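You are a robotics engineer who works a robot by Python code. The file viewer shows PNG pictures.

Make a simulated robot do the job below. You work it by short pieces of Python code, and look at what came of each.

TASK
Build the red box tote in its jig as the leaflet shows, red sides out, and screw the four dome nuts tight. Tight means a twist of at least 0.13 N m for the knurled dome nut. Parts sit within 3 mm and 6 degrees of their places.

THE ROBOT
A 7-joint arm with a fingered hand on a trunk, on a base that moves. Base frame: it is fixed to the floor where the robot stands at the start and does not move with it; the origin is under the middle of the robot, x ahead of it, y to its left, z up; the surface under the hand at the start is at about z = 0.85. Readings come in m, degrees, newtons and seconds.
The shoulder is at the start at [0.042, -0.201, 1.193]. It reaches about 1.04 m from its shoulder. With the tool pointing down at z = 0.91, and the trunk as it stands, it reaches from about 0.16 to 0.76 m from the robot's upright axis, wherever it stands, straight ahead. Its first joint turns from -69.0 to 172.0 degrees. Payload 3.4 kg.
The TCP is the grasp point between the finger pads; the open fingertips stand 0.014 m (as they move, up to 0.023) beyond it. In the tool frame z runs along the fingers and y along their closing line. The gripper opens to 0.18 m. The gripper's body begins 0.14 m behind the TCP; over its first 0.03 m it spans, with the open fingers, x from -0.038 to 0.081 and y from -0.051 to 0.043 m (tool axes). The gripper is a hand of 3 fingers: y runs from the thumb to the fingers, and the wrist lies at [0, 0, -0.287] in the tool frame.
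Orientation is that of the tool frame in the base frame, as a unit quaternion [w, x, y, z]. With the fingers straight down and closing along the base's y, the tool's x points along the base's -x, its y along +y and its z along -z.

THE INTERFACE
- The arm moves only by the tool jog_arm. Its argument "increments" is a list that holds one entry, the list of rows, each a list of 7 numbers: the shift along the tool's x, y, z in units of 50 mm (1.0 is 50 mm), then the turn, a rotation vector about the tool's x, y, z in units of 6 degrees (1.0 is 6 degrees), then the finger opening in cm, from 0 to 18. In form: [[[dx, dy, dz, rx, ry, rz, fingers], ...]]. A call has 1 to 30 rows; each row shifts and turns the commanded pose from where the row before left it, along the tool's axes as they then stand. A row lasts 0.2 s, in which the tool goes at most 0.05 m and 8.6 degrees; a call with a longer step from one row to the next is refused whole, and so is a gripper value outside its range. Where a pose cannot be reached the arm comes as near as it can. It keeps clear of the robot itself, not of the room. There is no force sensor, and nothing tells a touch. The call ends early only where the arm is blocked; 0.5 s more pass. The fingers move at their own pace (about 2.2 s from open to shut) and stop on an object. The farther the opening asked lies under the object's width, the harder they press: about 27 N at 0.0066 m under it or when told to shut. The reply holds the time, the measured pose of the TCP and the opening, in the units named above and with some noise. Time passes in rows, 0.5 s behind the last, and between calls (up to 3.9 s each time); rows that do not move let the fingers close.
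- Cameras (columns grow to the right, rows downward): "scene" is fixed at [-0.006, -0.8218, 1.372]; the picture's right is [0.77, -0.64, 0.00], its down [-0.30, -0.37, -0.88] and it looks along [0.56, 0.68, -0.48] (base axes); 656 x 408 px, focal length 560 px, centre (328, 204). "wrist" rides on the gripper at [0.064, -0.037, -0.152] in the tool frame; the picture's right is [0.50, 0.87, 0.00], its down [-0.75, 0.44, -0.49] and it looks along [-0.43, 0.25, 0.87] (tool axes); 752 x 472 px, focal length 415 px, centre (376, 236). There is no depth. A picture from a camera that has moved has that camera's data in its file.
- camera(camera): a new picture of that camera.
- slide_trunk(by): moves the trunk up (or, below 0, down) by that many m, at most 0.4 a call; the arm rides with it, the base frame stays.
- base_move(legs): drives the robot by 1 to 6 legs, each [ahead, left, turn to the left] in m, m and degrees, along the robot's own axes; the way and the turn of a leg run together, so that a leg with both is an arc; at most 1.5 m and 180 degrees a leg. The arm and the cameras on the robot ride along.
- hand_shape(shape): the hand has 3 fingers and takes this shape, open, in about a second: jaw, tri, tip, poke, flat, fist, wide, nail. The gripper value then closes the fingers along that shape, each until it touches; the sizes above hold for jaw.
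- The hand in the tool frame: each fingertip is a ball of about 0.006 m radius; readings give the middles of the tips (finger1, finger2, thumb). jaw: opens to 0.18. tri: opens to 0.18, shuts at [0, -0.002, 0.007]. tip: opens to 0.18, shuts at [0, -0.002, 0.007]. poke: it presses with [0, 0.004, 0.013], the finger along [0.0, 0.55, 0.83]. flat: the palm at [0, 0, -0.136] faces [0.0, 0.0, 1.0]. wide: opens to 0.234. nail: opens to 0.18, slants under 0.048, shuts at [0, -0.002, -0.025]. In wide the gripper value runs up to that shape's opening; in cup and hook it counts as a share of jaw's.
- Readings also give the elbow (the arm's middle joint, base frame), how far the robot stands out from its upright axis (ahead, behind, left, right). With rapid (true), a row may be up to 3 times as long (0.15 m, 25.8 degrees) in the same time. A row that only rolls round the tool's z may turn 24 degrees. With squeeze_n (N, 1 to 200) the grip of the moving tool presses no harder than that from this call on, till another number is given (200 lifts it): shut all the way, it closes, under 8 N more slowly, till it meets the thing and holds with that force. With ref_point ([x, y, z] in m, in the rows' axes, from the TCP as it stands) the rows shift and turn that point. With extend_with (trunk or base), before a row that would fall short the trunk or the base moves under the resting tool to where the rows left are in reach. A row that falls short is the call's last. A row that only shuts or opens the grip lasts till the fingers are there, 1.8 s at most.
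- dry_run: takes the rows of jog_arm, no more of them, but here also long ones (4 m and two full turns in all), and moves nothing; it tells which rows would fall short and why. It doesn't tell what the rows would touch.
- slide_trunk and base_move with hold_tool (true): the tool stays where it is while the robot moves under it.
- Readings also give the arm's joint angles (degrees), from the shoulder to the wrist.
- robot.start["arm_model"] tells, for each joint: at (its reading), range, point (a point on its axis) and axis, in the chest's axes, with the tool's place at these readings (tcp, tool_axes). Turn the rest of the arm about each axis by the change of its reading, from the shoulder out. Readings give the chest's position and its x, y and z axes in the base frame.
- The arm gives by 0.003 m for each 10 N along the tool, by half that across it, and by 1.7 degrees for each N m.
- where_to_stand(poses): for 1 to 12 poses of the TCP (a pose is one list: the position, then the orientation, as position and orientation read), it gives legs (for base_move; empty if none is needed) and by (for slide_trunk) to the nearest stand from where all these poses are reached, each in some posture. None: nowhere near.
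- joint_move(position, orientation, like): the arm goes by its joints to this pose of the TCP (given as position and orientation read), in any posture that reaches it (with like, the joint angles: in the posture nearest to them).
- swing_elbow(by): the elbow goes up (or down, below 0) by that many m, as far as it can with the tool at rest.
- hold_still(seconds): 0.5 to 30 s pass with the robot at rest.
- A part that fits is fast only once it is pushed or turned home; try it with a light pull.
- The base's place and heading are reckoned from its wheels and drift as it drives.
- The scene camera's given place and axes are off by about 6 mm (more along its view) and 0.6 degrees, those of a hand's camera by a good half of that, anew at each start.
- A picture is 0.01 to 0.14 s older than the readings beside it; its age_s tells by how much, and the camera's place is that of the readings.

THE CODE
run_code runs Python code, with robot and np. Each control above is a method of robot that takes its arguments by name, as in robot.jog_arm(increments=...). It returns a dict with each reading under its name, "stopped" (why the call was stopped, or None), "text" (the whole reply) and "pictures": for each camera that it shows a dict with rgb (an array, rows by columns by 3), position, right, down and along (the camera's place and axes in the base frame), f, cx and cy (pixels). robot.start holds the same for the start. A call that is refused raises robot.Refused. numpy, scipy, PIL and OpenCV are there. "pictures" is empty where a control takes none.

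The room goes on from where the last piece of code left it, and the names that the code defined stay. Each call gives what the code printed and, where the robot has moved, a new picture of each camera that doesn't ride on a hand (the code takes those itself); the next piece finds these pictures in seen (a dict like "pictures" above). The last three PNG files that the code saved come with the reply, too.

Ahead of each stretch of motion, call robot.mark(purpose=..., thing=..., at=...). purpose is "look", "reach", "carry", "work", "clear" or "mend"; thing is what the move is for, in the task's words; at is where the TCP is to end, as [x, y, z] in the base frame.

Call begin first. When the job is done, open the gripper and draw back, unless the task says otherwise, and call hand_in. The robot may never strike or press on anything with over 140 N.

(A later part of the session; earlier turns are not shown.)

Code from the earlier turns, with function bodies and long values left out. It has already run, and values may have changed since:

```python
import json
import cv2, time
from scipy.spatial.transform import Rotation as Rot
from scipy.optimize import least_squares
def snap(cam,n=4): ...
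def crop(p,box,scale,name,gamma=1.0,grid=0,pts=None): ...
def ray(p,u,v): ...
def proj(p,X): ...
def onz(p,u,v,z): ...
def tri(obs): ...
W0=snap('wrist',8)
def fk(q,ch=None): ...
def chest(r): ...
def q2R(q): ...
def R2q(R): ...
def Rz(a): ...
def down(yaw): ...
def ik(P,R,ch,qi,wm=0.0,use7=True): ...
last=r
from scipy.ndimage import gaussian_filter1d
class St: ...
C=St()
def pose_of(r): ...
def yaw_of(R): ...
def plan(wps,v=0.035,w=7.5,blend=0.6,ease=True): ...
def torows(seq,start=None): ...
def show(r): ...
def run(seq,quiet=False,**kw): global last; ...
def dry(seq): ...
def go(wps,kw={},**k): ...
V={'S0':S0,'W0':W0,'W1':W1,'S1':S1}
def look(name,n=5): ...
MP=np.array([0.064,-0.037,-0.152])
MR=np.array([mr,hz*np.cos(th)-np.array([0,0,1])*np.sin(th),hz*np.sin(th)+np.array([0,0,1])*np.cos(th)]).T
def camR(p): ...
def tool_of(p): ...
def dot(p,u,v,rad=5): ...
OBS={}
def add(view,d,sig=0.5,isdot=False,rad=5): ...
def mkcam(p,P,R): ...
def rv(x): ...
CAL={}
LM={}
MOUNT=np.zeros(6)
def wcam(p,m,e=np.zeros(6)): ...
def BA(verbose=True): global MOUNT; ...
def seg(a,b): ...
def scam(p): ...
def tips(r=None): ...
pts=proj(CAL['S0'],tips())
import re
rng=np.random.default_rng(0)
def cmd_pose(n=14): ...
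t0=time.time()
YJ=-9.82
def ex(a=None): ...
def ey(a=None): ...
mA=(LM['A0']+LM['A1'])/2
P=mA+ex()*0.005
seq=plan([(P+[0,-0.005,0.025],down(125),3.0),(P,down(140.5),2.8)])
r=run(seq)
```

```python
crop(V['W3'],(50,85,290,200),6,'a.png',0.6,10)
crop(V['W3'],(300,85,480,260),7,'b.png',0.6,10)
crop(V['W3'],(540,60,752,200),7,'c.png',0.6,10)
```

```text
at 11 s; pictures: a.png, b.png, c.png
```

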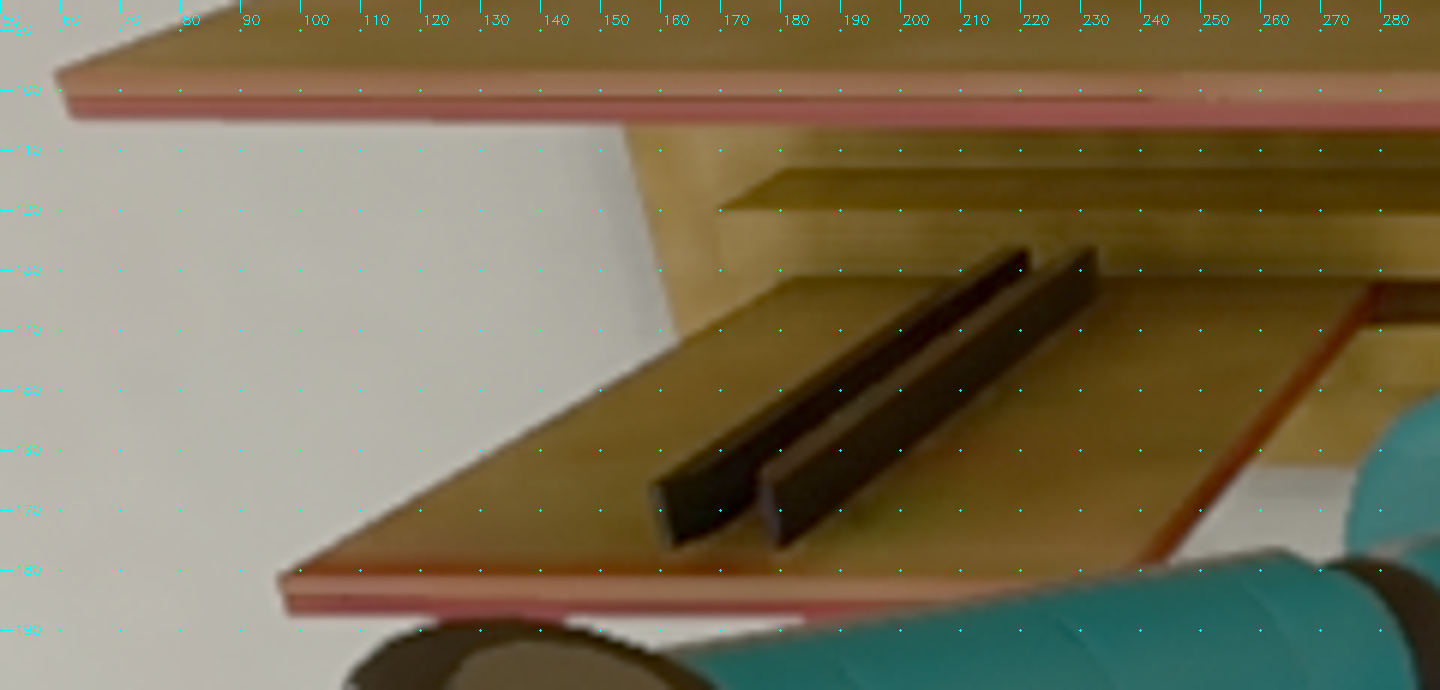

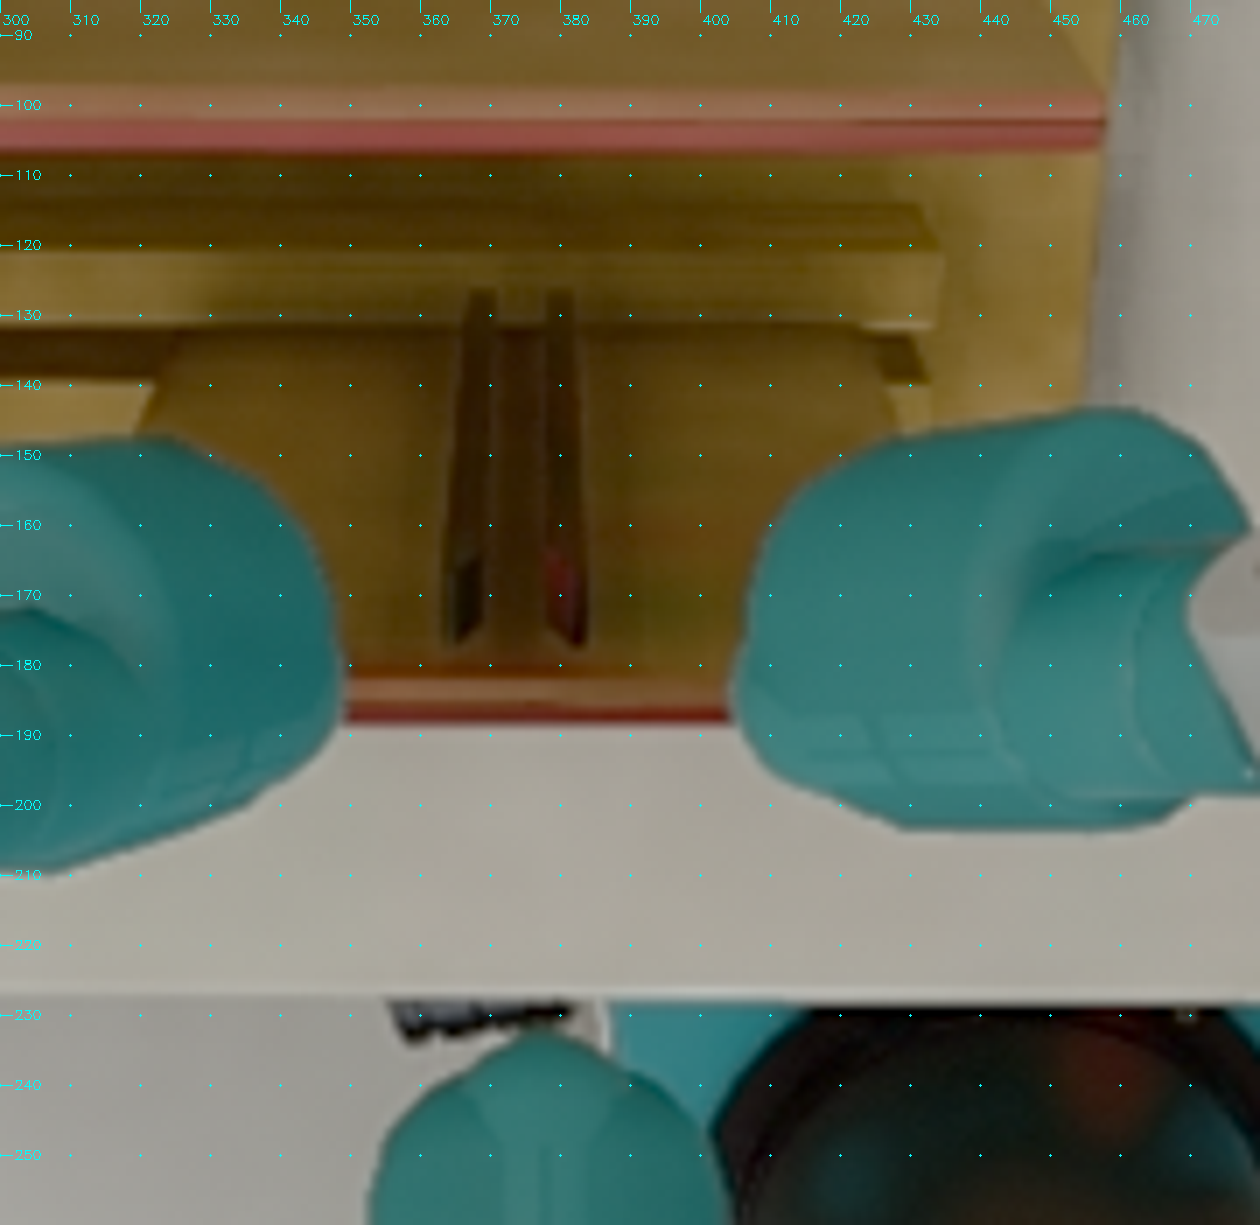

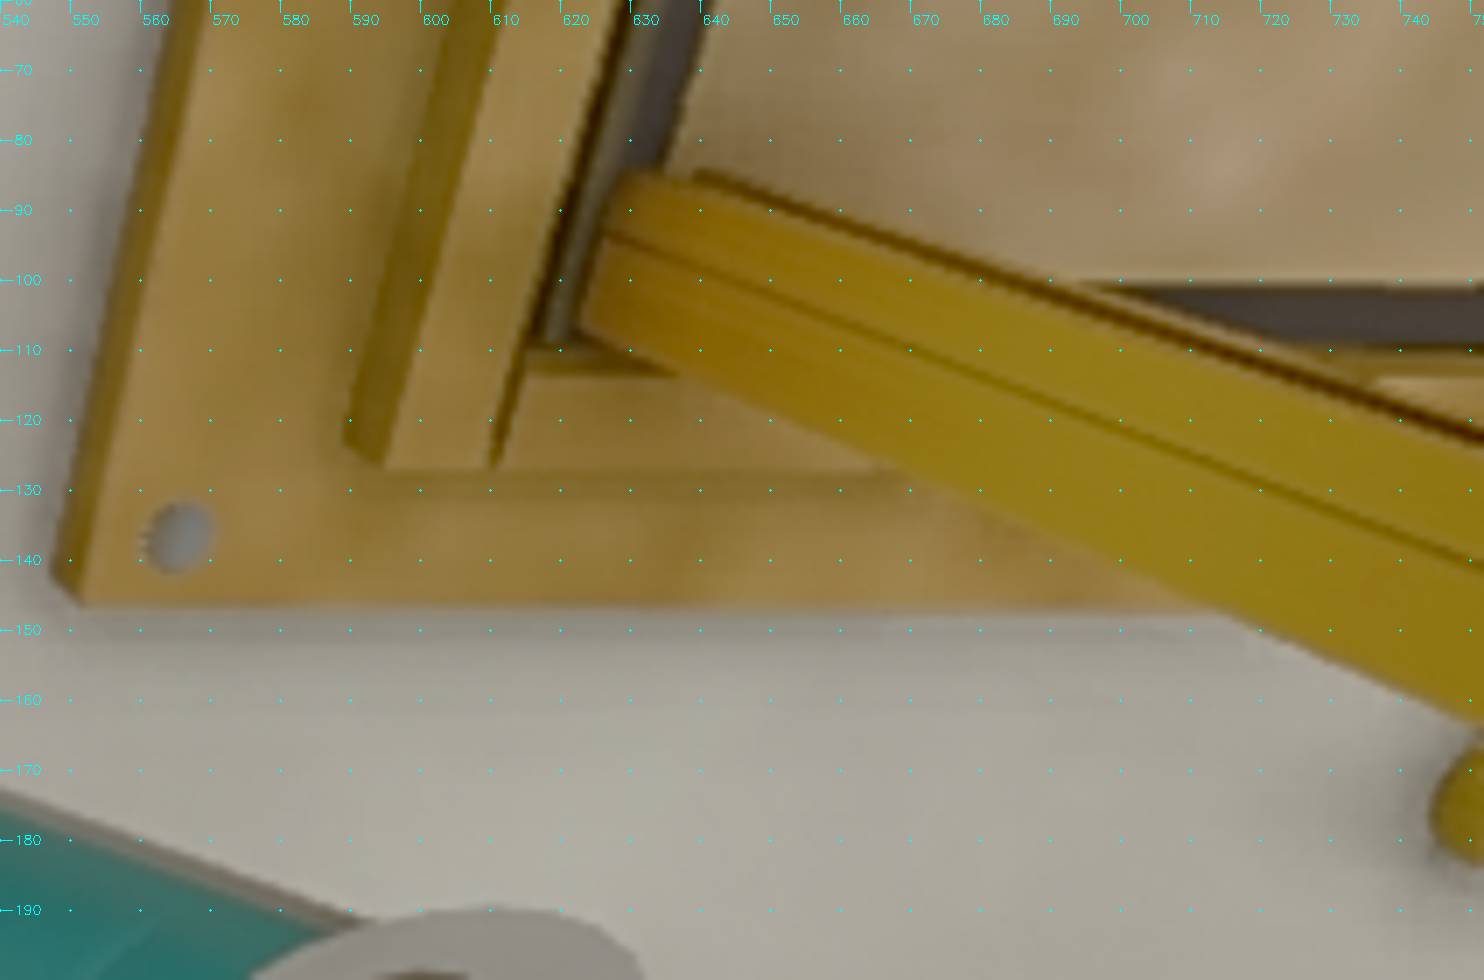

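```python
add('W3',dict(jig_np=(565.7,136.6)),0.15,True,7)
add('W3',dict(K1=(60,100.7),K0=(457.8,102.3),B1=(97,184.3)),0.5)
del OBS[('S0','jig_np')]
for v in('W0','W1','W2'): del OBS[(v,'railA')]
# silhouettes of the tip balls: (tip xyz in tool, pixel on the outline)
SIL=[(V['W3']['read']['fingertips'][1],(377.2,232.3),(0,-1)),(V['W3']['read']['fingertips'][2],(349.3,185.5),(1,0)),(V['W3']['read']['fingertips'][0],(404.2,184),(-1,0)),
     (V['W2']['read']['fingertips'][1],(379,295.5),(0,-1)),(V['W2']['read']['fingertips'][2],(270.8,143),(1,0)),(V['W2']['read']['fingertips'][0],(484.5,143),(-1,0))]
def silres(m,Rb):
    cam=mkcam(W0,MP+m[:3],MR@rv(m[3:]));o=[]
    for t,uv,n in SIL:
        d=np.array(t)-cam['position'];rr=ray(cam,*uv); o.append((np.linalg.norm(d-(d@rr)*rr)-Rb)/0.0004)
        c=proj(cam,t); o.append((c[0]-uv[0])/1.2 if n[0]==0 else (c[1]-uv[1])/4)
    return np.array(o)
def BA(verbose=True,sigs=(0.0005,0.12)):
    global MOUNT
    views=sorted({v for v,k in OBS}); names=sorted({k for v,k in OBS if sum(1 for vv,kk in OBS if kk==k)>=2 or k.split('_')[0] in('jig','rack','board')})
    def init(k):
        if k in LM: return LM[k]
        o=[(V[v],OBS[(v,kk)][0]) for v,kk in OBS if kk==k]
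        return tri(o)[0] if len(o)>1 else onz(o[0][0],*o[0][1],0.86)
    x0=np.r_[MOUNT,np.zeros(6*len(views)),np.ravel([init(k) for k in names]),0.006]
    TL={v:tool_of(V[v]) for v in views if v[0]=='W'}; CS={v:camR(V[v]) for v in views if v[0]=='S'}
    def unpack(x):
        m=x[:6];cams={};E={};Rm=MR@rv(m[3:])
        for i,v in enumerate(views):
            e=x[6+6*i:12+6*i];E[v]=e
            if v[0]=='S': cams[v]=mkcam(V[v],V[v]['position']+e[:3],rv(e[3:])@CS[v])
            else:
                R=rv(e[3:])@TL[v][1]; cams[v]=mkcam(V[v],TL[v][0]+e[:3]+R@(MP+m[:3]),R@Rm)
        L=dict(zip(names,x[6+6*len(views):-1].reshape(-1,3)));return m,cams,E,L
    def f(x):
        m,cams,E,L=unpack(x);res=[m[:3]/0.003,m[3:]/np.radians(0.35),silres(m,x[-1]),[(x[-1]-0.006)/0.0005]]
        for v in views:
            e=E[v]
            if v[0]=='S': res+=[e[:3]/0.008,e[3:]/np.radians(0.7)]
            elif v=='W0': res+=[e[:3]/np.array([.004,.004,.0007]),e[3:]/np.radians([.12,.12,.5])]
            else: res+=[e[:3]/sigs[0],e[3:]/np.radians(sigs[1])]
        for (v,k),(uv,s) in OBS.items():
            if k in L: res.append((proj(cams[v],L[k])-uv)/s)
        for g in('jig_','rack_','board_','st_'):
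            zs=np.array([L[k][2] for k in L if k.startswith(g)]); res.append((zs-zs.mean())/0.0001)
        for g in('jig_','rack_','board_','st_'):
            if all(g+s in L for s in('nn','np','pn','pp')):
                a,b,c,d=[L[g+s] for s in('nn','np','pn','pp')]
                res.append((a+d-b-c)[:2]/0.0001); res.append([(np.linalg.norm(a-d)-np.linalg.norm(b-c))/0.0001])
        for g in 'ABKFD':
            if g+'0' in L and g+'1' in L: res.append([(L[g+'0'][2]-L[g+'1'][2])/0.0003])
        return np.concatenate(res)
    s=least_squares(f,x0,x_scale=0.001,loss='soft_l1',f_scale=2.0,max_nfev=40)
    m,cams,E,L=unpack(s.x); MOUNT=m; CAL.update(cams); LM.update(L)
    sd=np.sqrt(np.diag(np.linalg.inv(s.jac.T@s.jac)))
    print('cost',round(s.cost,1),'mount mm',m[:3]*1000,'deg',np.degrees(m[3:]),'sd',sd[:3]*1000,np.degrees(sd[3:6]),'Rb',s.x[-1],np.round(silres(m,s.x[-1]),1))
    if verbose:
        for v in views: print(v,np.round(E[v][:3]*1000,1),np.round(np.degrees(E[v][3:]),2))
        for i,k in enumerate(names): print(k,L[k],np.round(sd[6+6*len(views)+3*i:][:3]*1000,1),{v:np.round(proj(cams[v],L[k])-OBS[(v,k)][0],1).tolist() for v in views if (v,k) in OBS and np.abs(proj(cams[v],L[k])-OBS[(v,k)][0]).max()>2*OBS[(v,k)][1]})
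BA()
def segs():
    for a,b in [('A0','A1'),('B0','B1'),('K0','K1'),('F0','F1'),('D0','D1'),('st_nn','st_np'),('st_nn','st_pn'),('jig_nn','jig_np'),('jig_nn','jig_pn'),('rack_nn','rack_np'),('board_nn','board_np')]: print(a,b,seg(a,b))
segs()
zt=LM['A0'][2]
print('A top at rail',onz(CAL['W3'],373.7,185.2,zt),'thick',onz(CAL['W3'],373.7,181.8,zt)-onz(CAL['W3'],373.7,188.6,zt))
print([onz(CAL['W3'],u,v,zt-0.006) for u,v in[(363.3,177),(383.7,177.5),(363.5,165),(383.5,165)]])
```

```text
cost 35.3 mount mm [ 2.4359 -1.8532 -1.2245] deg [-0.0678 -0.0557  0.0282] sd [0.6271 0.4445 1.0474] [0.1043 0.1233 0.1911] Rb 0.006270336269453024 [ 0.   1.2 -0.2 -0.1  0.3  0.8 -0.4 -1.   0.8 -0.1 -0.   0.1]
S0 [ 5.  -4.6 -3.2] [-0.14 -0.39 -0.24]
W0 [ 0.5 -3.8  0.3] [-0.01  0.13  0.02]
W1 [-0.4  0.   0. ] [ 0.01 -0.04 -0.  ]
W2 [ 0.4  0.1 -0.3] [ 0.05 -0.05  0.04]
W3 [-0.1 -0.1  0.2] [ 0.01  0.03 -0.03]
A0 [0.4559 0.2141 0.9844] [0.5 0.7 1.7] {}
A1 [0.4671 0.2835 0.9844] [0.6 1.  1.7] {}
B0 [0.4735 0.3167 0.9837] [0.7 1.  1.6] {}
B1 [0.4851 0.3859 0.9836] [0.9 1.2 1.5] {}
D0 [0.6018 0.1832 0.9756] [0.9 0.9 1.8] {}
D1 [0.6342 0.3671 0.9756] [1.3 1.6 1.8] {}
F0 [0.5439 0.1959 0.9839] [0.7 0.8 1.8] {}
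F1 [0.5749 0.3731 0.9839] [1.1 1.6 1.8] {}
K0 [0.4951 0.2048 0.9834] [0.5 0.5 1.2] {}
K1 [0.5257 0.3823 0.9834] [0.9 1.1 1.3] {}
board_nn [ 0.2781 -0.4591  0.858 ] [2.4 2.2 1.6] {}
board_np [ 0.3192 -0.2204  0.858 ] [1.6 1.5 1.6] {}
board_pn [ 0.5853 -0.512   0.858 ] [2.7 2.2 1.6] {}
board_pp [ 0.6264 -0.2734  0.858 ] [1.9 1.5 1.6] {}
jig_nn [ 0.3813 -0.1523  0.8617] [1.3 1.1 1.5] {}
jig_np [0.4259 0.1058 0.8616] [0.6 0.5 1.5] {}
jig_pn [ 0.5216 -0.1765  0.8616] [1.4 1.2 1.5] {}
jig_pp [0.5661 0.0816 0.8617] [0.8 0.7 1.5] {}
rack_nn [0.4269 0.2003 0.8597] [0.5 0.5 1.7] {'S0': [0.2, -0.6]}
rack_np [0.4633 0.4106 0.8597] [1.  1.1 1.7] {}
rack_pn [0.6167 0.1678 0.8597] [0.8 0.8 1.7] {'S0': [-1.2, 1.4]}
st_nn [ 0.4169 -0.1229  1.0114] [1.1 1.  1.4] {}
st_np [0.4497 0.0662 1.0114] [0.6 0.5 1.4] {}
st_pn [ 0.4977 -0.1369  1.0114] [1.2 1.  1.4] {}
st_pp [0.5305 0.0523 1.0114] [0.7 0.6 1.4] {}
A0 A1 len 0.0703 yaw -9.18 mid [0.4615 0.2488 0.9844]
B0 B1 len 0.0702 yaw -9.46 mid [0.4793 0.3513 0.9837]
K0 K1 len 0.1801 yaw -9.79 mid [0.5104 0.2935 0.9834]
F0 F1 len 0.1799 yaw -9.91 mid [0.5594 0.2845 0.9839]
D0 D1 len 0.1867 yaw -9.99 mid [0.618  0.2752 0.9756]
st_nn st_np len 0.1919 yaw -9.82 mid [ 0.4333 -0.0283  1.0114]
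st_nn st_pn len 0.0820 yaw -99.82 mid [ 0.4573 -0.1299  1.0114]
jig_nn jig_np len 0.2619 yaw -9.80 mid [ 0.4036 -0.0232  0.8617]
jig_nn jig_pn len 0.1423 yaw -99.80 mid [ 0.4514 -0.1644  0.8617]
rack_nn rack_np len 0.2134 yaw -9.81 mid [0.4451 0.3055 0.8597]
board_nn board_np len 0.2422 yaw -9.77 mid [ 0.2986 -0.3398  0.858 ]
A top at rail [0.462  0.2491 0.9844] thick [ 0.0036 -0.0006  0.    ]
[array([0.4648, 0.254 , 0.9784]), array([0.4628, 0.2438, 0.9784]), array([0.4711, 0.2528, 0.9784]), array([0.4694, 0.2429, 0.9784])]
at 11 s; pictures: none, as the robot has not moved
```

```python
def actual(v):
    c=CAL[v]; R=camR(c)@(MR@rv(MOUNT[3:])).T; return c['position']-R@(MP+MOUNT[:3]),R
Pa,Ra=actual('W3'); print(Pa,(Pa-C.P)*1000,np.degrees(Rot.from_matrix(Ra@C.R.T).as_rotvec()))
mA=np.array([0.4617,0.2490,0.984])
# re-anchor the bookkeeping on what the readings show
C.P=C.P+np.array([-0.0005,0.0003,0.0015]); C.R=rv(np.radians([0.1,0.2,0]))@C.R
P=mA+ex()*0.0042; P[2]=0.9795
r=go([(P+[0,0,0.02],down(140.7),2.4,0.015),(P,None,2.4,0.012)])
r=run([(C.P,C.R,0.0)],squeeze_n=14); print(r['fingertips'])
look('W4'); crop(V['W4'],(200,0,560,300),4,'a.png',0.6,20)
```

```text
[0.465  0.2467 1.0234] [-0.9507  0.7788  1.39  ] [ 0.2025  0.2577 -0.0508]
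t 12.4 P [0.4663 0.2489 0.981 ] err mm [0.5 0.6 1.5] rot err [-0.04 -0.11 -0.11] yaw 140.6 gap 0.0243 q [87.5, 16.2, -92.3, 93.9, -93.5, 87.2, 27.1] stopped None
t 13.5 P [0.4661 0.249  0.9808] err mm [0.3 0.7 1.3] rot err [-0.04 -0.11  0.04] yaw 140.7 gap 0.0112 q [87.4, 16.2, -92.3, 93.9, -93.5, 87.1, 27.1] stopped None
[[0.0091, 0.0052, 0.0067], [-0.0081, 0.0051, 0.0066], [0.0004, -0.0093, 0.0062]]
at 14 s; pictures: scene, a.png
```

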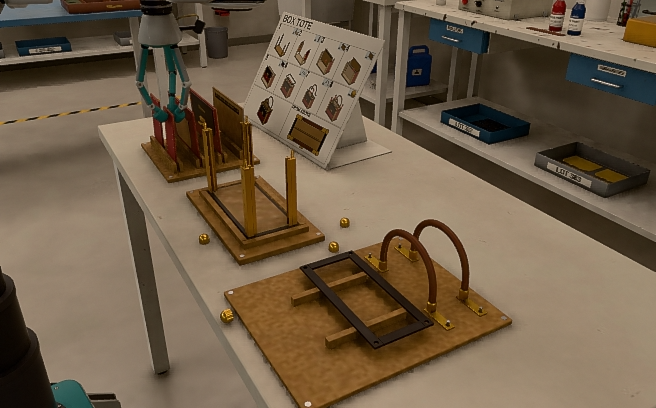

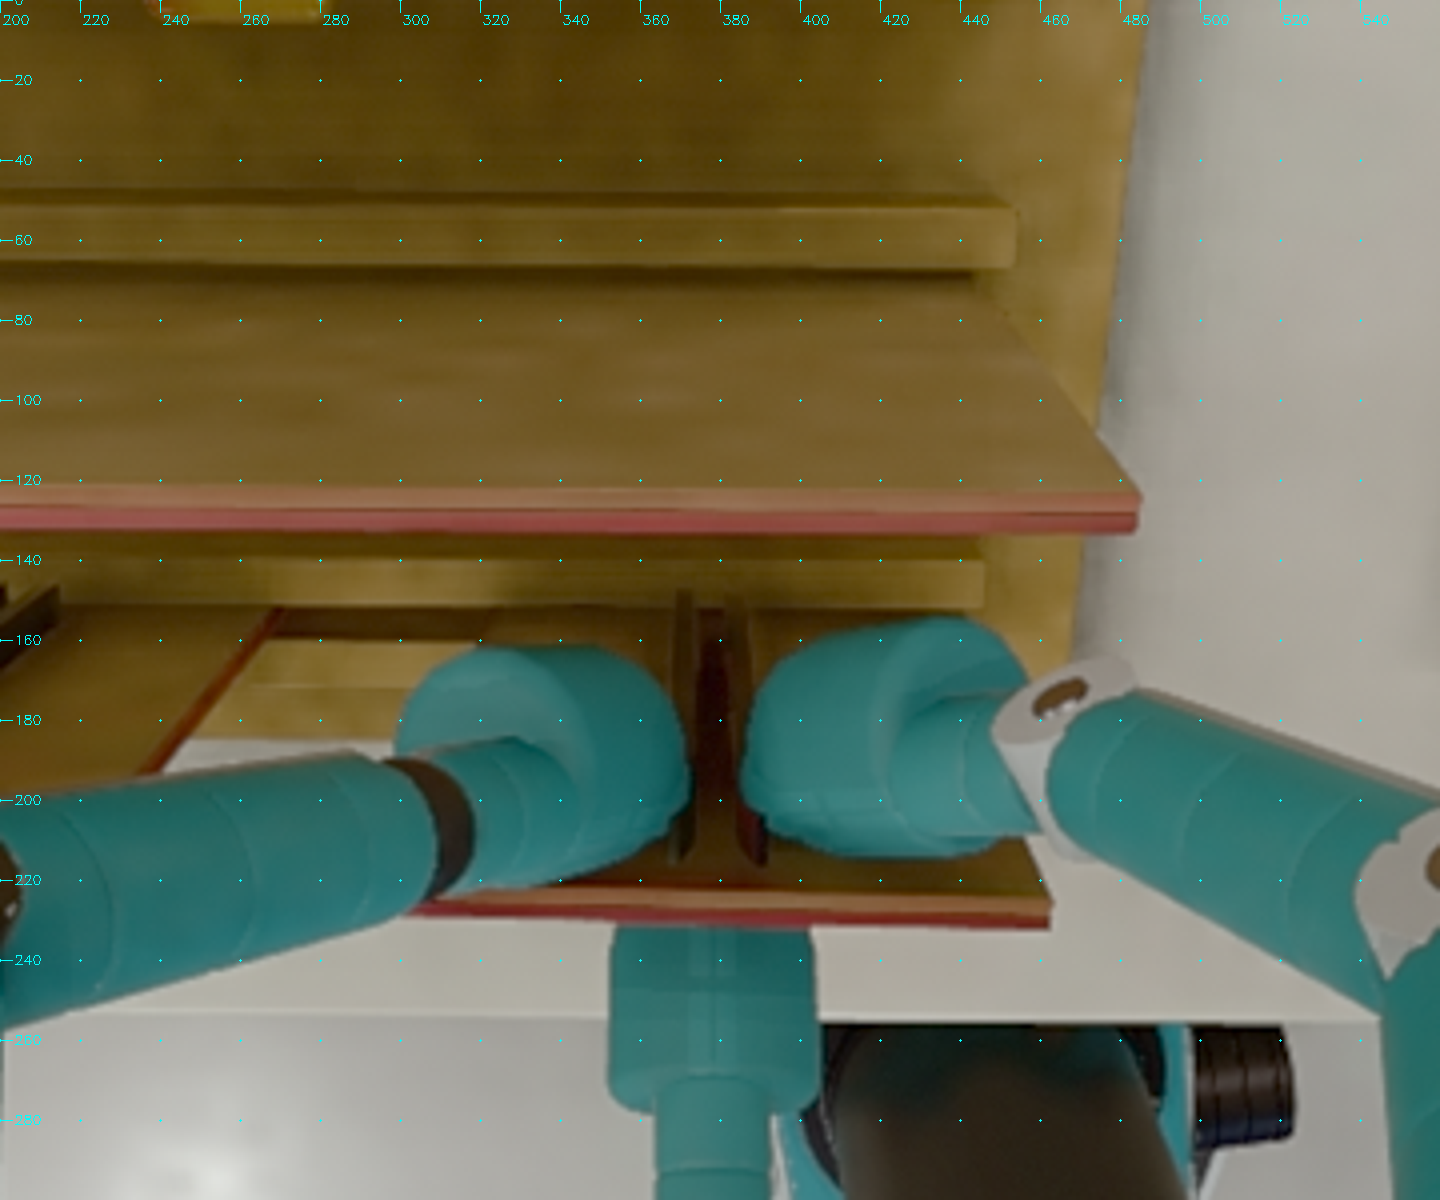

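```python
gm=(LM['st_nn']+LM['st_pn'])/2
Pt=gm+ey()*0.0035; Pt[2]=1.134
robot.mark(purpose='carry',thing='side panel',at=[float(Pt[0]),float(Pt[1]),0.993])
P0=C.P.copy()
seq=plan([(P0+[0,0,0.035],None,0,0.014),(P0+[0,0,0.14],None,0,0.035),(np.array([0.464,0.17,1.155]),down(158),0,0.035),(np.array([Pt[0],Pt[1]+0.02,1.152]),down(227),0,0.035),(Pt,down(230.2),0,0.015)],blend=0.7); dry(seq)
r=run(seq); print(r['fingertips'])
look('W5',6); V['S5']=snap('scene',8)
crop(V['W5'],(0,0,752,472),2,'a.png',0.7,50)
crop(V['W5'],(280,60,480,260),7,'b.png',0.6,10,proj(wcam(V['W5'],MOUNT),[LM[k] for k in('st_nn','st_pn','jig_nn','jig_pn')]))
crop(V['S5'],(220,60,320,190),10,'c.png',0.7,10)
```

```text
21 rows: every row is in reach
fingertips at the last pose, as now bent (base frame): [[0.469, -0.122, 1.128], [0.458, -0.136, 1.128], [0.452, -0.12, 1.129]]
t 18.2 P [ 0.4596 -0.1264  1.135 ] err mm [1.7 0.  1. ] rot err [-0.2   0.16 -0.04] yaw -129.8 gap 0.0114 q [94.4, 67.2, -78.3, 106.9, -84.5, 104.5, -99.9] stopped None
[[0.0099, 0.0053, 0.0065], [-0.007, 0.0043, 0.0062], [-0.0002, -0.01, 0.0051]]
at 18 s; pictures: scene, a.png, b.png, c.png
```

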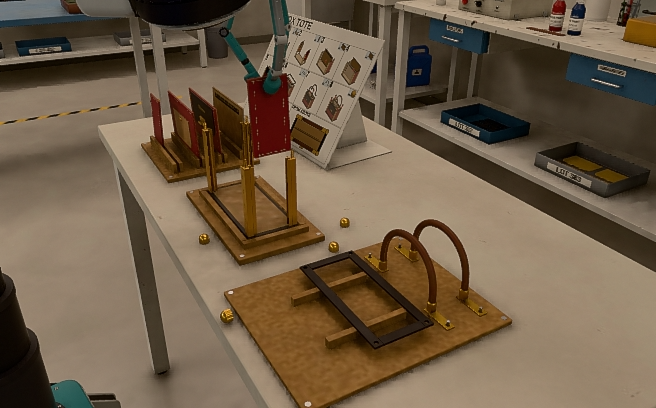

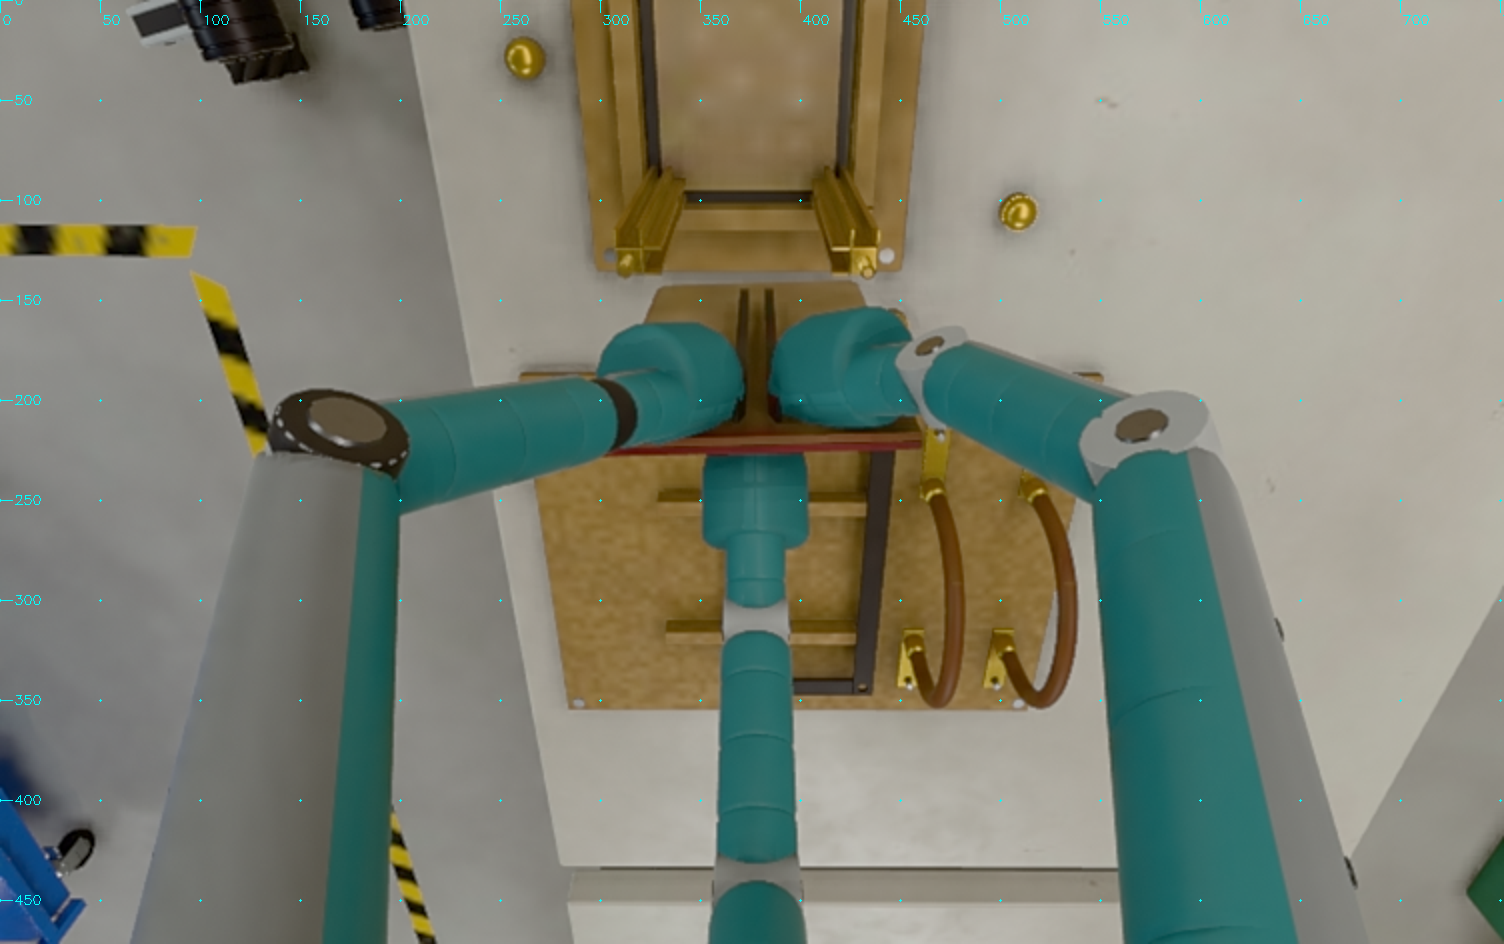

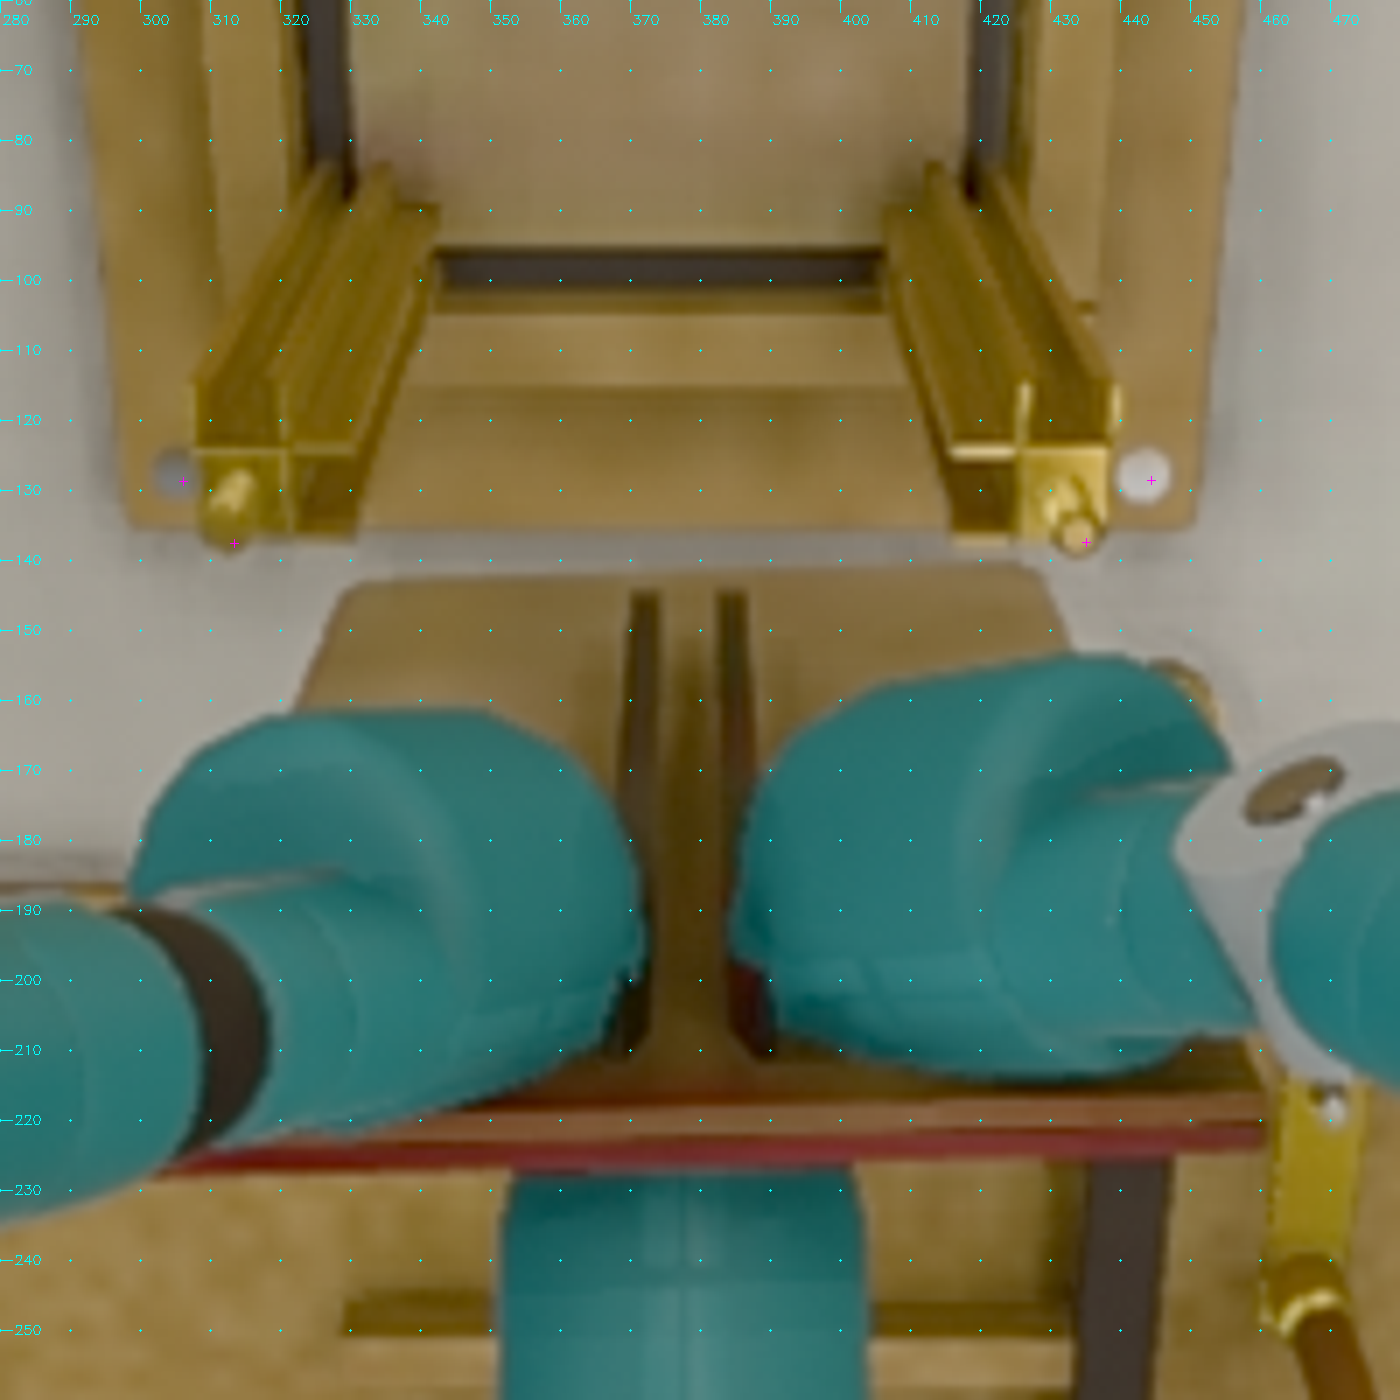

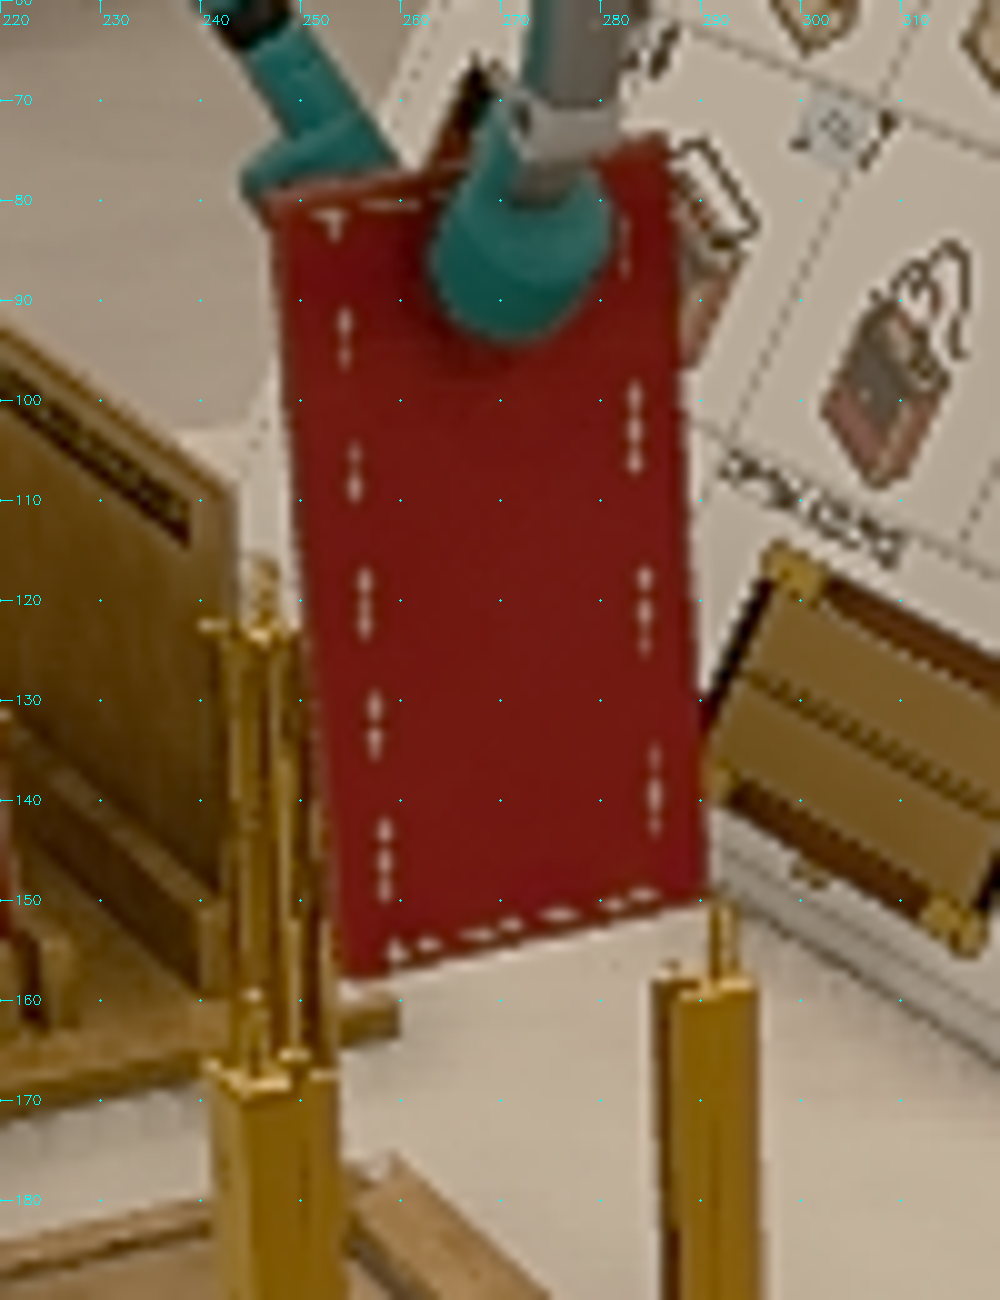

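```python
from scipy.ndimage import map_coordinates
def edgepts(p,a,b,n=10,hw=2.0):
    a=np.array(a,float);b=np.array(b,float);t=(b-a)/np.linalg.norm(b-a);nn=np.array([-t[1],t[0]]);out=[]
    s=np.arange(-hw-1,hw+1.01,0.1);img=np.sqrt(p['rgb']/255.)
    L=np.linalg.norm(b-a)/max(n-1,1)/2
    for f in np.linspace(0,1,n):
        c=a+(b-a)*f;prof=0
        for o in np.linspace(-min(L,2),min(L,2),5):
            Q=c+t*o+s[:,None]*nn
            prof=prof+np.stack([map_coordinates(img[:,:,k],[Q[:,1]-.5,Q[:,0]-.5],order=1,mode='nearest') for k in range(3)],1)
        g=np.linalg.norm(gaussian_filter1d(prof,5,axis=0,order=1,mode='nearest'),axis=1); g[np.abs(s)>hw]=0
        i=np.argmax(g);w=np.clip(g-0.7*g[i],0,None)*(np.abs(s-s[i])<1.2);out.append(c+nn*(w@s)/w.sum())
    return np.array(out)
def linedist(cam,A,B,pts):
    a,b=proj(cam,A),proj(cam,B);t=(b-a)/np.linalg.norm(b-a);return (pts-a)@np.array([-t[1],t[0]])
def fitbody(P0,R0,edges,points=(),h0=None,hs=0.002,prior=(0.01,0.1)):
    """edges: (cam,A,B,pts,sig) with A,B in body axes, z in units of the height h"""
    def X(x,A): return P0+x[:3]+rv(x[3:6])@R0@(np.array(A)*[1,1,(h0+x[6]) if h0 else 1])
    def f(x):
        o=[x[:3]/prior[0],x[3:6]/prior[1],[x[6]/hs]]
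        for cam,A,B,pts,sg in edges: o.append(linedist(cam,X(x,A),X(x,B),pts)/sg/np.sqrt(len(pts)/2))
        for cam,A,uv,sg in points: o.append((proj(cam,X(x,A))-uv)/sg)
        return np.concatenate(o)
    s=least_squares(f,np.zeros(7),x_scale=0.001,loss='soft_l1');x=s.x
    print('res',[round(float(linedist(c,X(x,A),X(x,B),pts).mean()),2) for c,A,B,pts,sg in edges],[np.round(proj(c,X(x,A))-uv,1).tolist() for c,A,uv,sg in points])
    sd=np.sqrt(np.diag(np.linalg.inv(s.jac.T@s.jac)));print('sd',sd[:3]*1000,np.degrees(sd[3:6]))
    return P0+x[:3],rv(x[3:6])@R0,(h0+x[6]) if h0 else None
add('W5',dict(jig_pn=(443.2,127.7),board_nn=(289.5,351.5),board_pn=(509.5,352)),0.2,True,5)
add('W5',dict(jig_nn=(305.3,127.8),st_nn=(312.6,136.3),st_pn=(434.2,136.4)),0.35)
BA(); segs()
JC=(LM['st_nn']+LM['st_pp'])/2; YJ=np.degrees(np.arctan2(-(LM['st_np']-LM['st_nn'])[0],(LM['st_np']-LM['st_nn'])[1]))
def toJ(X): return (np.array(X)-[JC[0],JC[1],0])@Rz(YJ)
def fromJ(X): return np.array(X)@Rz(YJ).T+[JC[0],JC[1],0]
cw,cs=CAL['W5'],CAL['S0']
print('post top',toJ(tri([(cw,(431.9,130.5)),(cs,(292.6,158.3))])[0]))
for z in(0.997,): print([np.round(toJ(onz(cw,u,v,z))*1000,1) for u,v in[(416,124.5),(416,137.3),(425.8,124),(438,124),(438,137),(426.3,114.5),(439.3,114.5),(330.7,124),(330.7,136.5),(320.7,130),(308,130)]])
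W=V['W5'];S=V['S5'];w=0.035;t=0.002
edges=[(cw,(-w,t,0),(w,t,0),edgepts(W,(336,143),(421,140.6)),.3),
(cw,(-w,t,0),(-w,t,1),edgepts(W,(327.5,147),(322.5,159),4),.3),
(cw,(w,t,0),(w,t,1),edgepts(W,(429.5,144),(432.3,151),3),.3),
(cw,(-w,-t,1),(w,-t,1),edgepts(W,(312,228),(455,224.7)),.3),
(cw,(-w,t,1),(w,t,1),edgepts(W,(360,218.2),(455,216),hw=1.2),.5),
(cs,(-w,-t,0),(w,-t,0),edgepts(S,(258,157.7),(288,151.3)),.3),
(cs,(w,-t,0),(w,-t,1),edgepts(S,(288.3,100),(290,128)),.3),
(cs,(-w,t,0),(-w,t,1),edgepts(S,(246.7,85),(249.3,115)),.3)]
pts=[(cw,(w,-t,1),np.array((460.3,224.6)),.5),(cs,(w,t,1),np.array((285.8,73)),.8)]
Pb,Rb,h=fitbody(fromJ([0,-0.096,1.01]),Rz(YJ),edges,pts,0.126)
print('bottom mid J',toJ(Pb)*1000,'rot J',np.degrees(Rot.from_matrix(Rz(YJ).T@Rb).as_rotvec()),'h',h,'top',toJ(Pb+Rb[:,2]*h)*1000)
Pa,Ra=actual('W5');print('tcp',toJ(Pa)*1000,(Pa-C.P)*1000,np.degrees(Rot.from_matrix(Ra@C.R.T).as_rotvec()))
```

```text
cost 45.6 mount mm [ 1.6893 -1.444  -0.526 ] deg [ 0.0481 -0.0366  0.0541] sd [0.4558 0.3475 0.8858] [0.082  0.0952 0.1184] Rb 0.006368616456981536 [-0.3  1.1 -0.2 -0.2  0.   0.7 -0.2 -1.   1.2 -0.2  0.2 -0.1]
S0 [ 6.1 -3.3 -0.9] [-0.19 -0.24 -0.25]
W0 [ 0.4 -3.   0.1] [-0.    0.08  0.03]
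W1 [-0.5  0.3  0.1] [-0.   -0.08 -0.02]
W2 [ 0.4  0.1 -0.2] [ 0.09 -0.06  0.03]
W3 [-0.  -0.2  0.3] [ 0.02  0.06 -0.06]
W5 [ 0.  -0.2 -0.2] [ 0.14 -0.07  0.05]
A0 [0.4559 0.2141 0.9846] [0.5 0.7 1.6] {}
A1 [0.4671 0.2832 0.9846] [0.6 1.  1.7] {}
B0 [0.4734 0.3163 0.9839] [0.6 1.  1.5] {}
B1 [0.485  0.3851 0.9838] [0.7 1.2 1.5] {}
D0 [0.6013 0.1833 0.9754] [0.9 0.7 1.7] {}
D1 [0.6336 0.3665 0.9755] [1.2 1.4 1.7] {}
F0 [0.5436 0.1959 0.9839] [0.7 0.7 1.7] {}
F1 [0.5745 0.3725 0.9839] [1.  1.5 1.8] {}
K0 [0.4949 0.2048 0.9836] [0.4 0.4 1.2] {}
K1 [0.5254 0.3815 0.9836] [0.7 1.  1.2] {}
board_nn [ 0.2775 -0.4591  0.8597] [1.4 1.6 1.5] {}
board_np [ 0.3189 -0.2189  0.8596] [1.  1.  1.5] {'S0': [-0.1, -0.7]}
board_pn [ 0.5836 -0.5119  0.8596] [1.4 1.7 1.5] {}
board_pp [ 0.625  -0.2716  0.8597] [1.  1.  1.5] {}
jig_nn [ 0.3813 -0.151   0.8618] [0.7 0.7 1.4] {}
jig_np [0.4258 0.1061 0.8618] [0.4 0.4 1.4] {}
jig_pn [ 0.5212 -0.1753  0.8618] [0.7 0.7 1.4] {}
jig_pp [0.5657 0.0819 0.8618] [0.5 0.5 1.4] {}
rack_nn [0.4268 0.2003 0.86  ] [0.5 0.5 1.6] {'S0': [0.4, -0.5]}
rack_np [0.4631 0.4098 0.8601] [0.8 1.1 1.6] {}
rack_pn [0.6159 0.1677 0.8601] [0.7 0.6 1.6] {'S0': [-1.1, 1.3]}
st_nn [ 0.417  -0.1219  1.0116] [0.5 0.6 1.2] {}
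st_np [0.4497 0.0666 1.0116] [0.4 0.4 1.2] {}
st_pn [ 0.4974 -0.1358  1.0116] [0.6 0.6 1.2] {}
st_pp [0.5301 0.0527 1.0116] [0.4 0.4 1.2] {}
A0 A1 len 0.0701 yaw -9.19 mid [0.4615 0.2487 0.9846]
B0 B1 len 0.0698 yaw -9.50 mid [0.4792 0.3507 0.9838]
K0 K1 len 0.1793 yaw -9.82 mid [0.5102 0.2932 0.9836]
F0 F1 len 0.1792 yaw -9.92 mid [0.559  0.2842 0.9839]
D0 D1 len 0.1860 yaw -9.99 mid [0.6175 0.2749 0.9754]
st_nn st_np len 0.1913 yaw -9.83 mid [ 0.4333 -0.0277  1.0116]
st_nn st_pn len 0.0816 yaw -99.84 mid [ 0.4572 -0.1289  1.0116]
jig_nn jig_np len 0.2610 yaw -9.82 mid [ 0.4036 -0.0225  0.8618]
jig_nn jig_pn len 0.1420 yaw -99.83 mid [ 0.4512 -0.1632  0.8618]
rack_nn rack_np len 0.2127 yaw -9.84 mid [0.4449 0.3051 0.8601]
board_nn board_np len 0.2438 yaw -9.78 mid [ 0.2982 -0.339   0.8597]
post top [ 0.0414 -0.0959  0.9974]
[array([ 29.6, -91.6, 997. ]), array([  30. , -100.6,  997. ]), array([ 36.4, -91.2, 997. ]), array([ 44.8, -91.2, 997. ]), array([  45.5, -100.4,  997. ]), array([ 36.3, -84.7, 997. ]), array([ 45.2, -84.7, 997. ]), array([-29.8, -91.2, 997. ]), array([ -30.2, -100. ,  997. ]), array([-37. , -95.4, 997. ]), array([-45.9, -95.4, 997. ])]
res [-0.27, -1.63, 3.2, -0.04, -0.2, -0.24, -1.38, 1.27] [[0.2, -0.2], [2.0, 6.5]]
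sd [0.9382 0.2685 0.3768] [0.6622 0.5556 0.4181]
bottom mid J [   3.9866 -100.7909 1014.595 ] rot J [-0.8841 -0.5852  2.2348] h 0.11485443311621264 top [   2.7793  -99.042  1129.4298]
tcp [   2.3269  -92.9786 1133.6247] [ 2.0556 -0.2165 -0.3753] [-0.0694  0.0244  0.004 ]
at 18 s; pictures: none, as the robot has not moved
```

```python
def fitbody(P0,R0,dims,dsig,edges,points=(),prior=(0.01,0.1)):
    """edges: (cam,A,B,pts,sig); A,B in units of dims"""
    dims=np.array(dims,float);dsig=np.array(dsig,float)
    def X(x,A): return P0+x[:3]+rv(x[3:6])@R0@(np.array(A)*(dims+x[6:9]))
    def f(x):
        o=[x[:3]/prior[0],x[3:6]/prior[1],x[6:9]/dsig]
        for cam,A,B,pts,sg in edges: o.append(linedist(cam,X(x,A),X(x,B),pts)/sg/np.sqrt(len(pts)/2))
        for cam,A,uv,sg in points: o.append((proj(cam,X(x,A))-np.array(uv))/sg)
        return np.concatenate(o)
    s=least_squares(f,np.zeros(9),x_scale=0.001,loss='soft_l1');x=s.x
    print('res',[round(float(linedist(c,X(x,A),X(x,B),pts).mean()),2) for c,A,B,pts,sg in edges],[np.round(proj(c,X(x,A))-uv,1).tolist() for c,A,uv,sg in points])
    sd=np.sqrt(np.diag(np.linalg.inv(s.jac.T@s.jac)));print('sd',sd[:3]*1000,np.degrees(sd[3:6]),'dims',(dims+x[6:9])*1000)
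    return P0+x[:3],rv(x[3:6])@R0,dims+x[6:9]
def rep(Pb,Rb,d): print('bottom mid J',toJ(Pb)*1000,'rot J',np.degrees(Rot.from_matrix(Rz(YJ).T@Rb).as_rotvec()),'top',toJ(Pb+Rb[:,2]*d[2])*1000)
E2=[(c,np.array(A)/[w,t,1],np.array(B)/[w,t,1],p_,s_) for c,A,B,p_,s_ in edges]
pts=[(cw,(1,-1,1),(460.3,224.6),.5),(cs,(1,1,1),(285.8,73),.8),(cs,(-1,-1,1),(247.5,80.5),.8)]
Pb,Rb,dm=fitbody(fromJ([0,-0.096,1.01]),Rz(YJ),(0.034,0.002,0.126),(.003,.0003,.004),E2,pts); rep(Pb,Rb,dm)
cor=[Pb+Rb@(np.array([a,b,c])*dm) for a in(-1,1) for b in(-1,1) for c in(0,1)]
crop(V['S5'],(220,60,320,190),10,'c.png',0.7,10,proj(cs,cor))
crop(V['W5'],(280,100,480,240),7,'b.png',0.6,10,proj(cw,cor))
```

```text
res [0.27, 0.19, -0.07, 0.05, 0.0, 0.02, 0.26, 0.5] [[0.7, 0.2], [0.1, 1.5], [-0.1, 0.6]]
sd [0.1489 0.1819 0.3434] [0.2391 0.1867 0.2418] dims [ 32.8728   1.9336 122.3037]
bottom mid J [   3.5091 -100.3399 1014.7445] rot J [-2.5208  0.0175  1.5258] top [   3.4748  -94.961  1136.9299]
at 18 s; pictures: c.png, b.png
```

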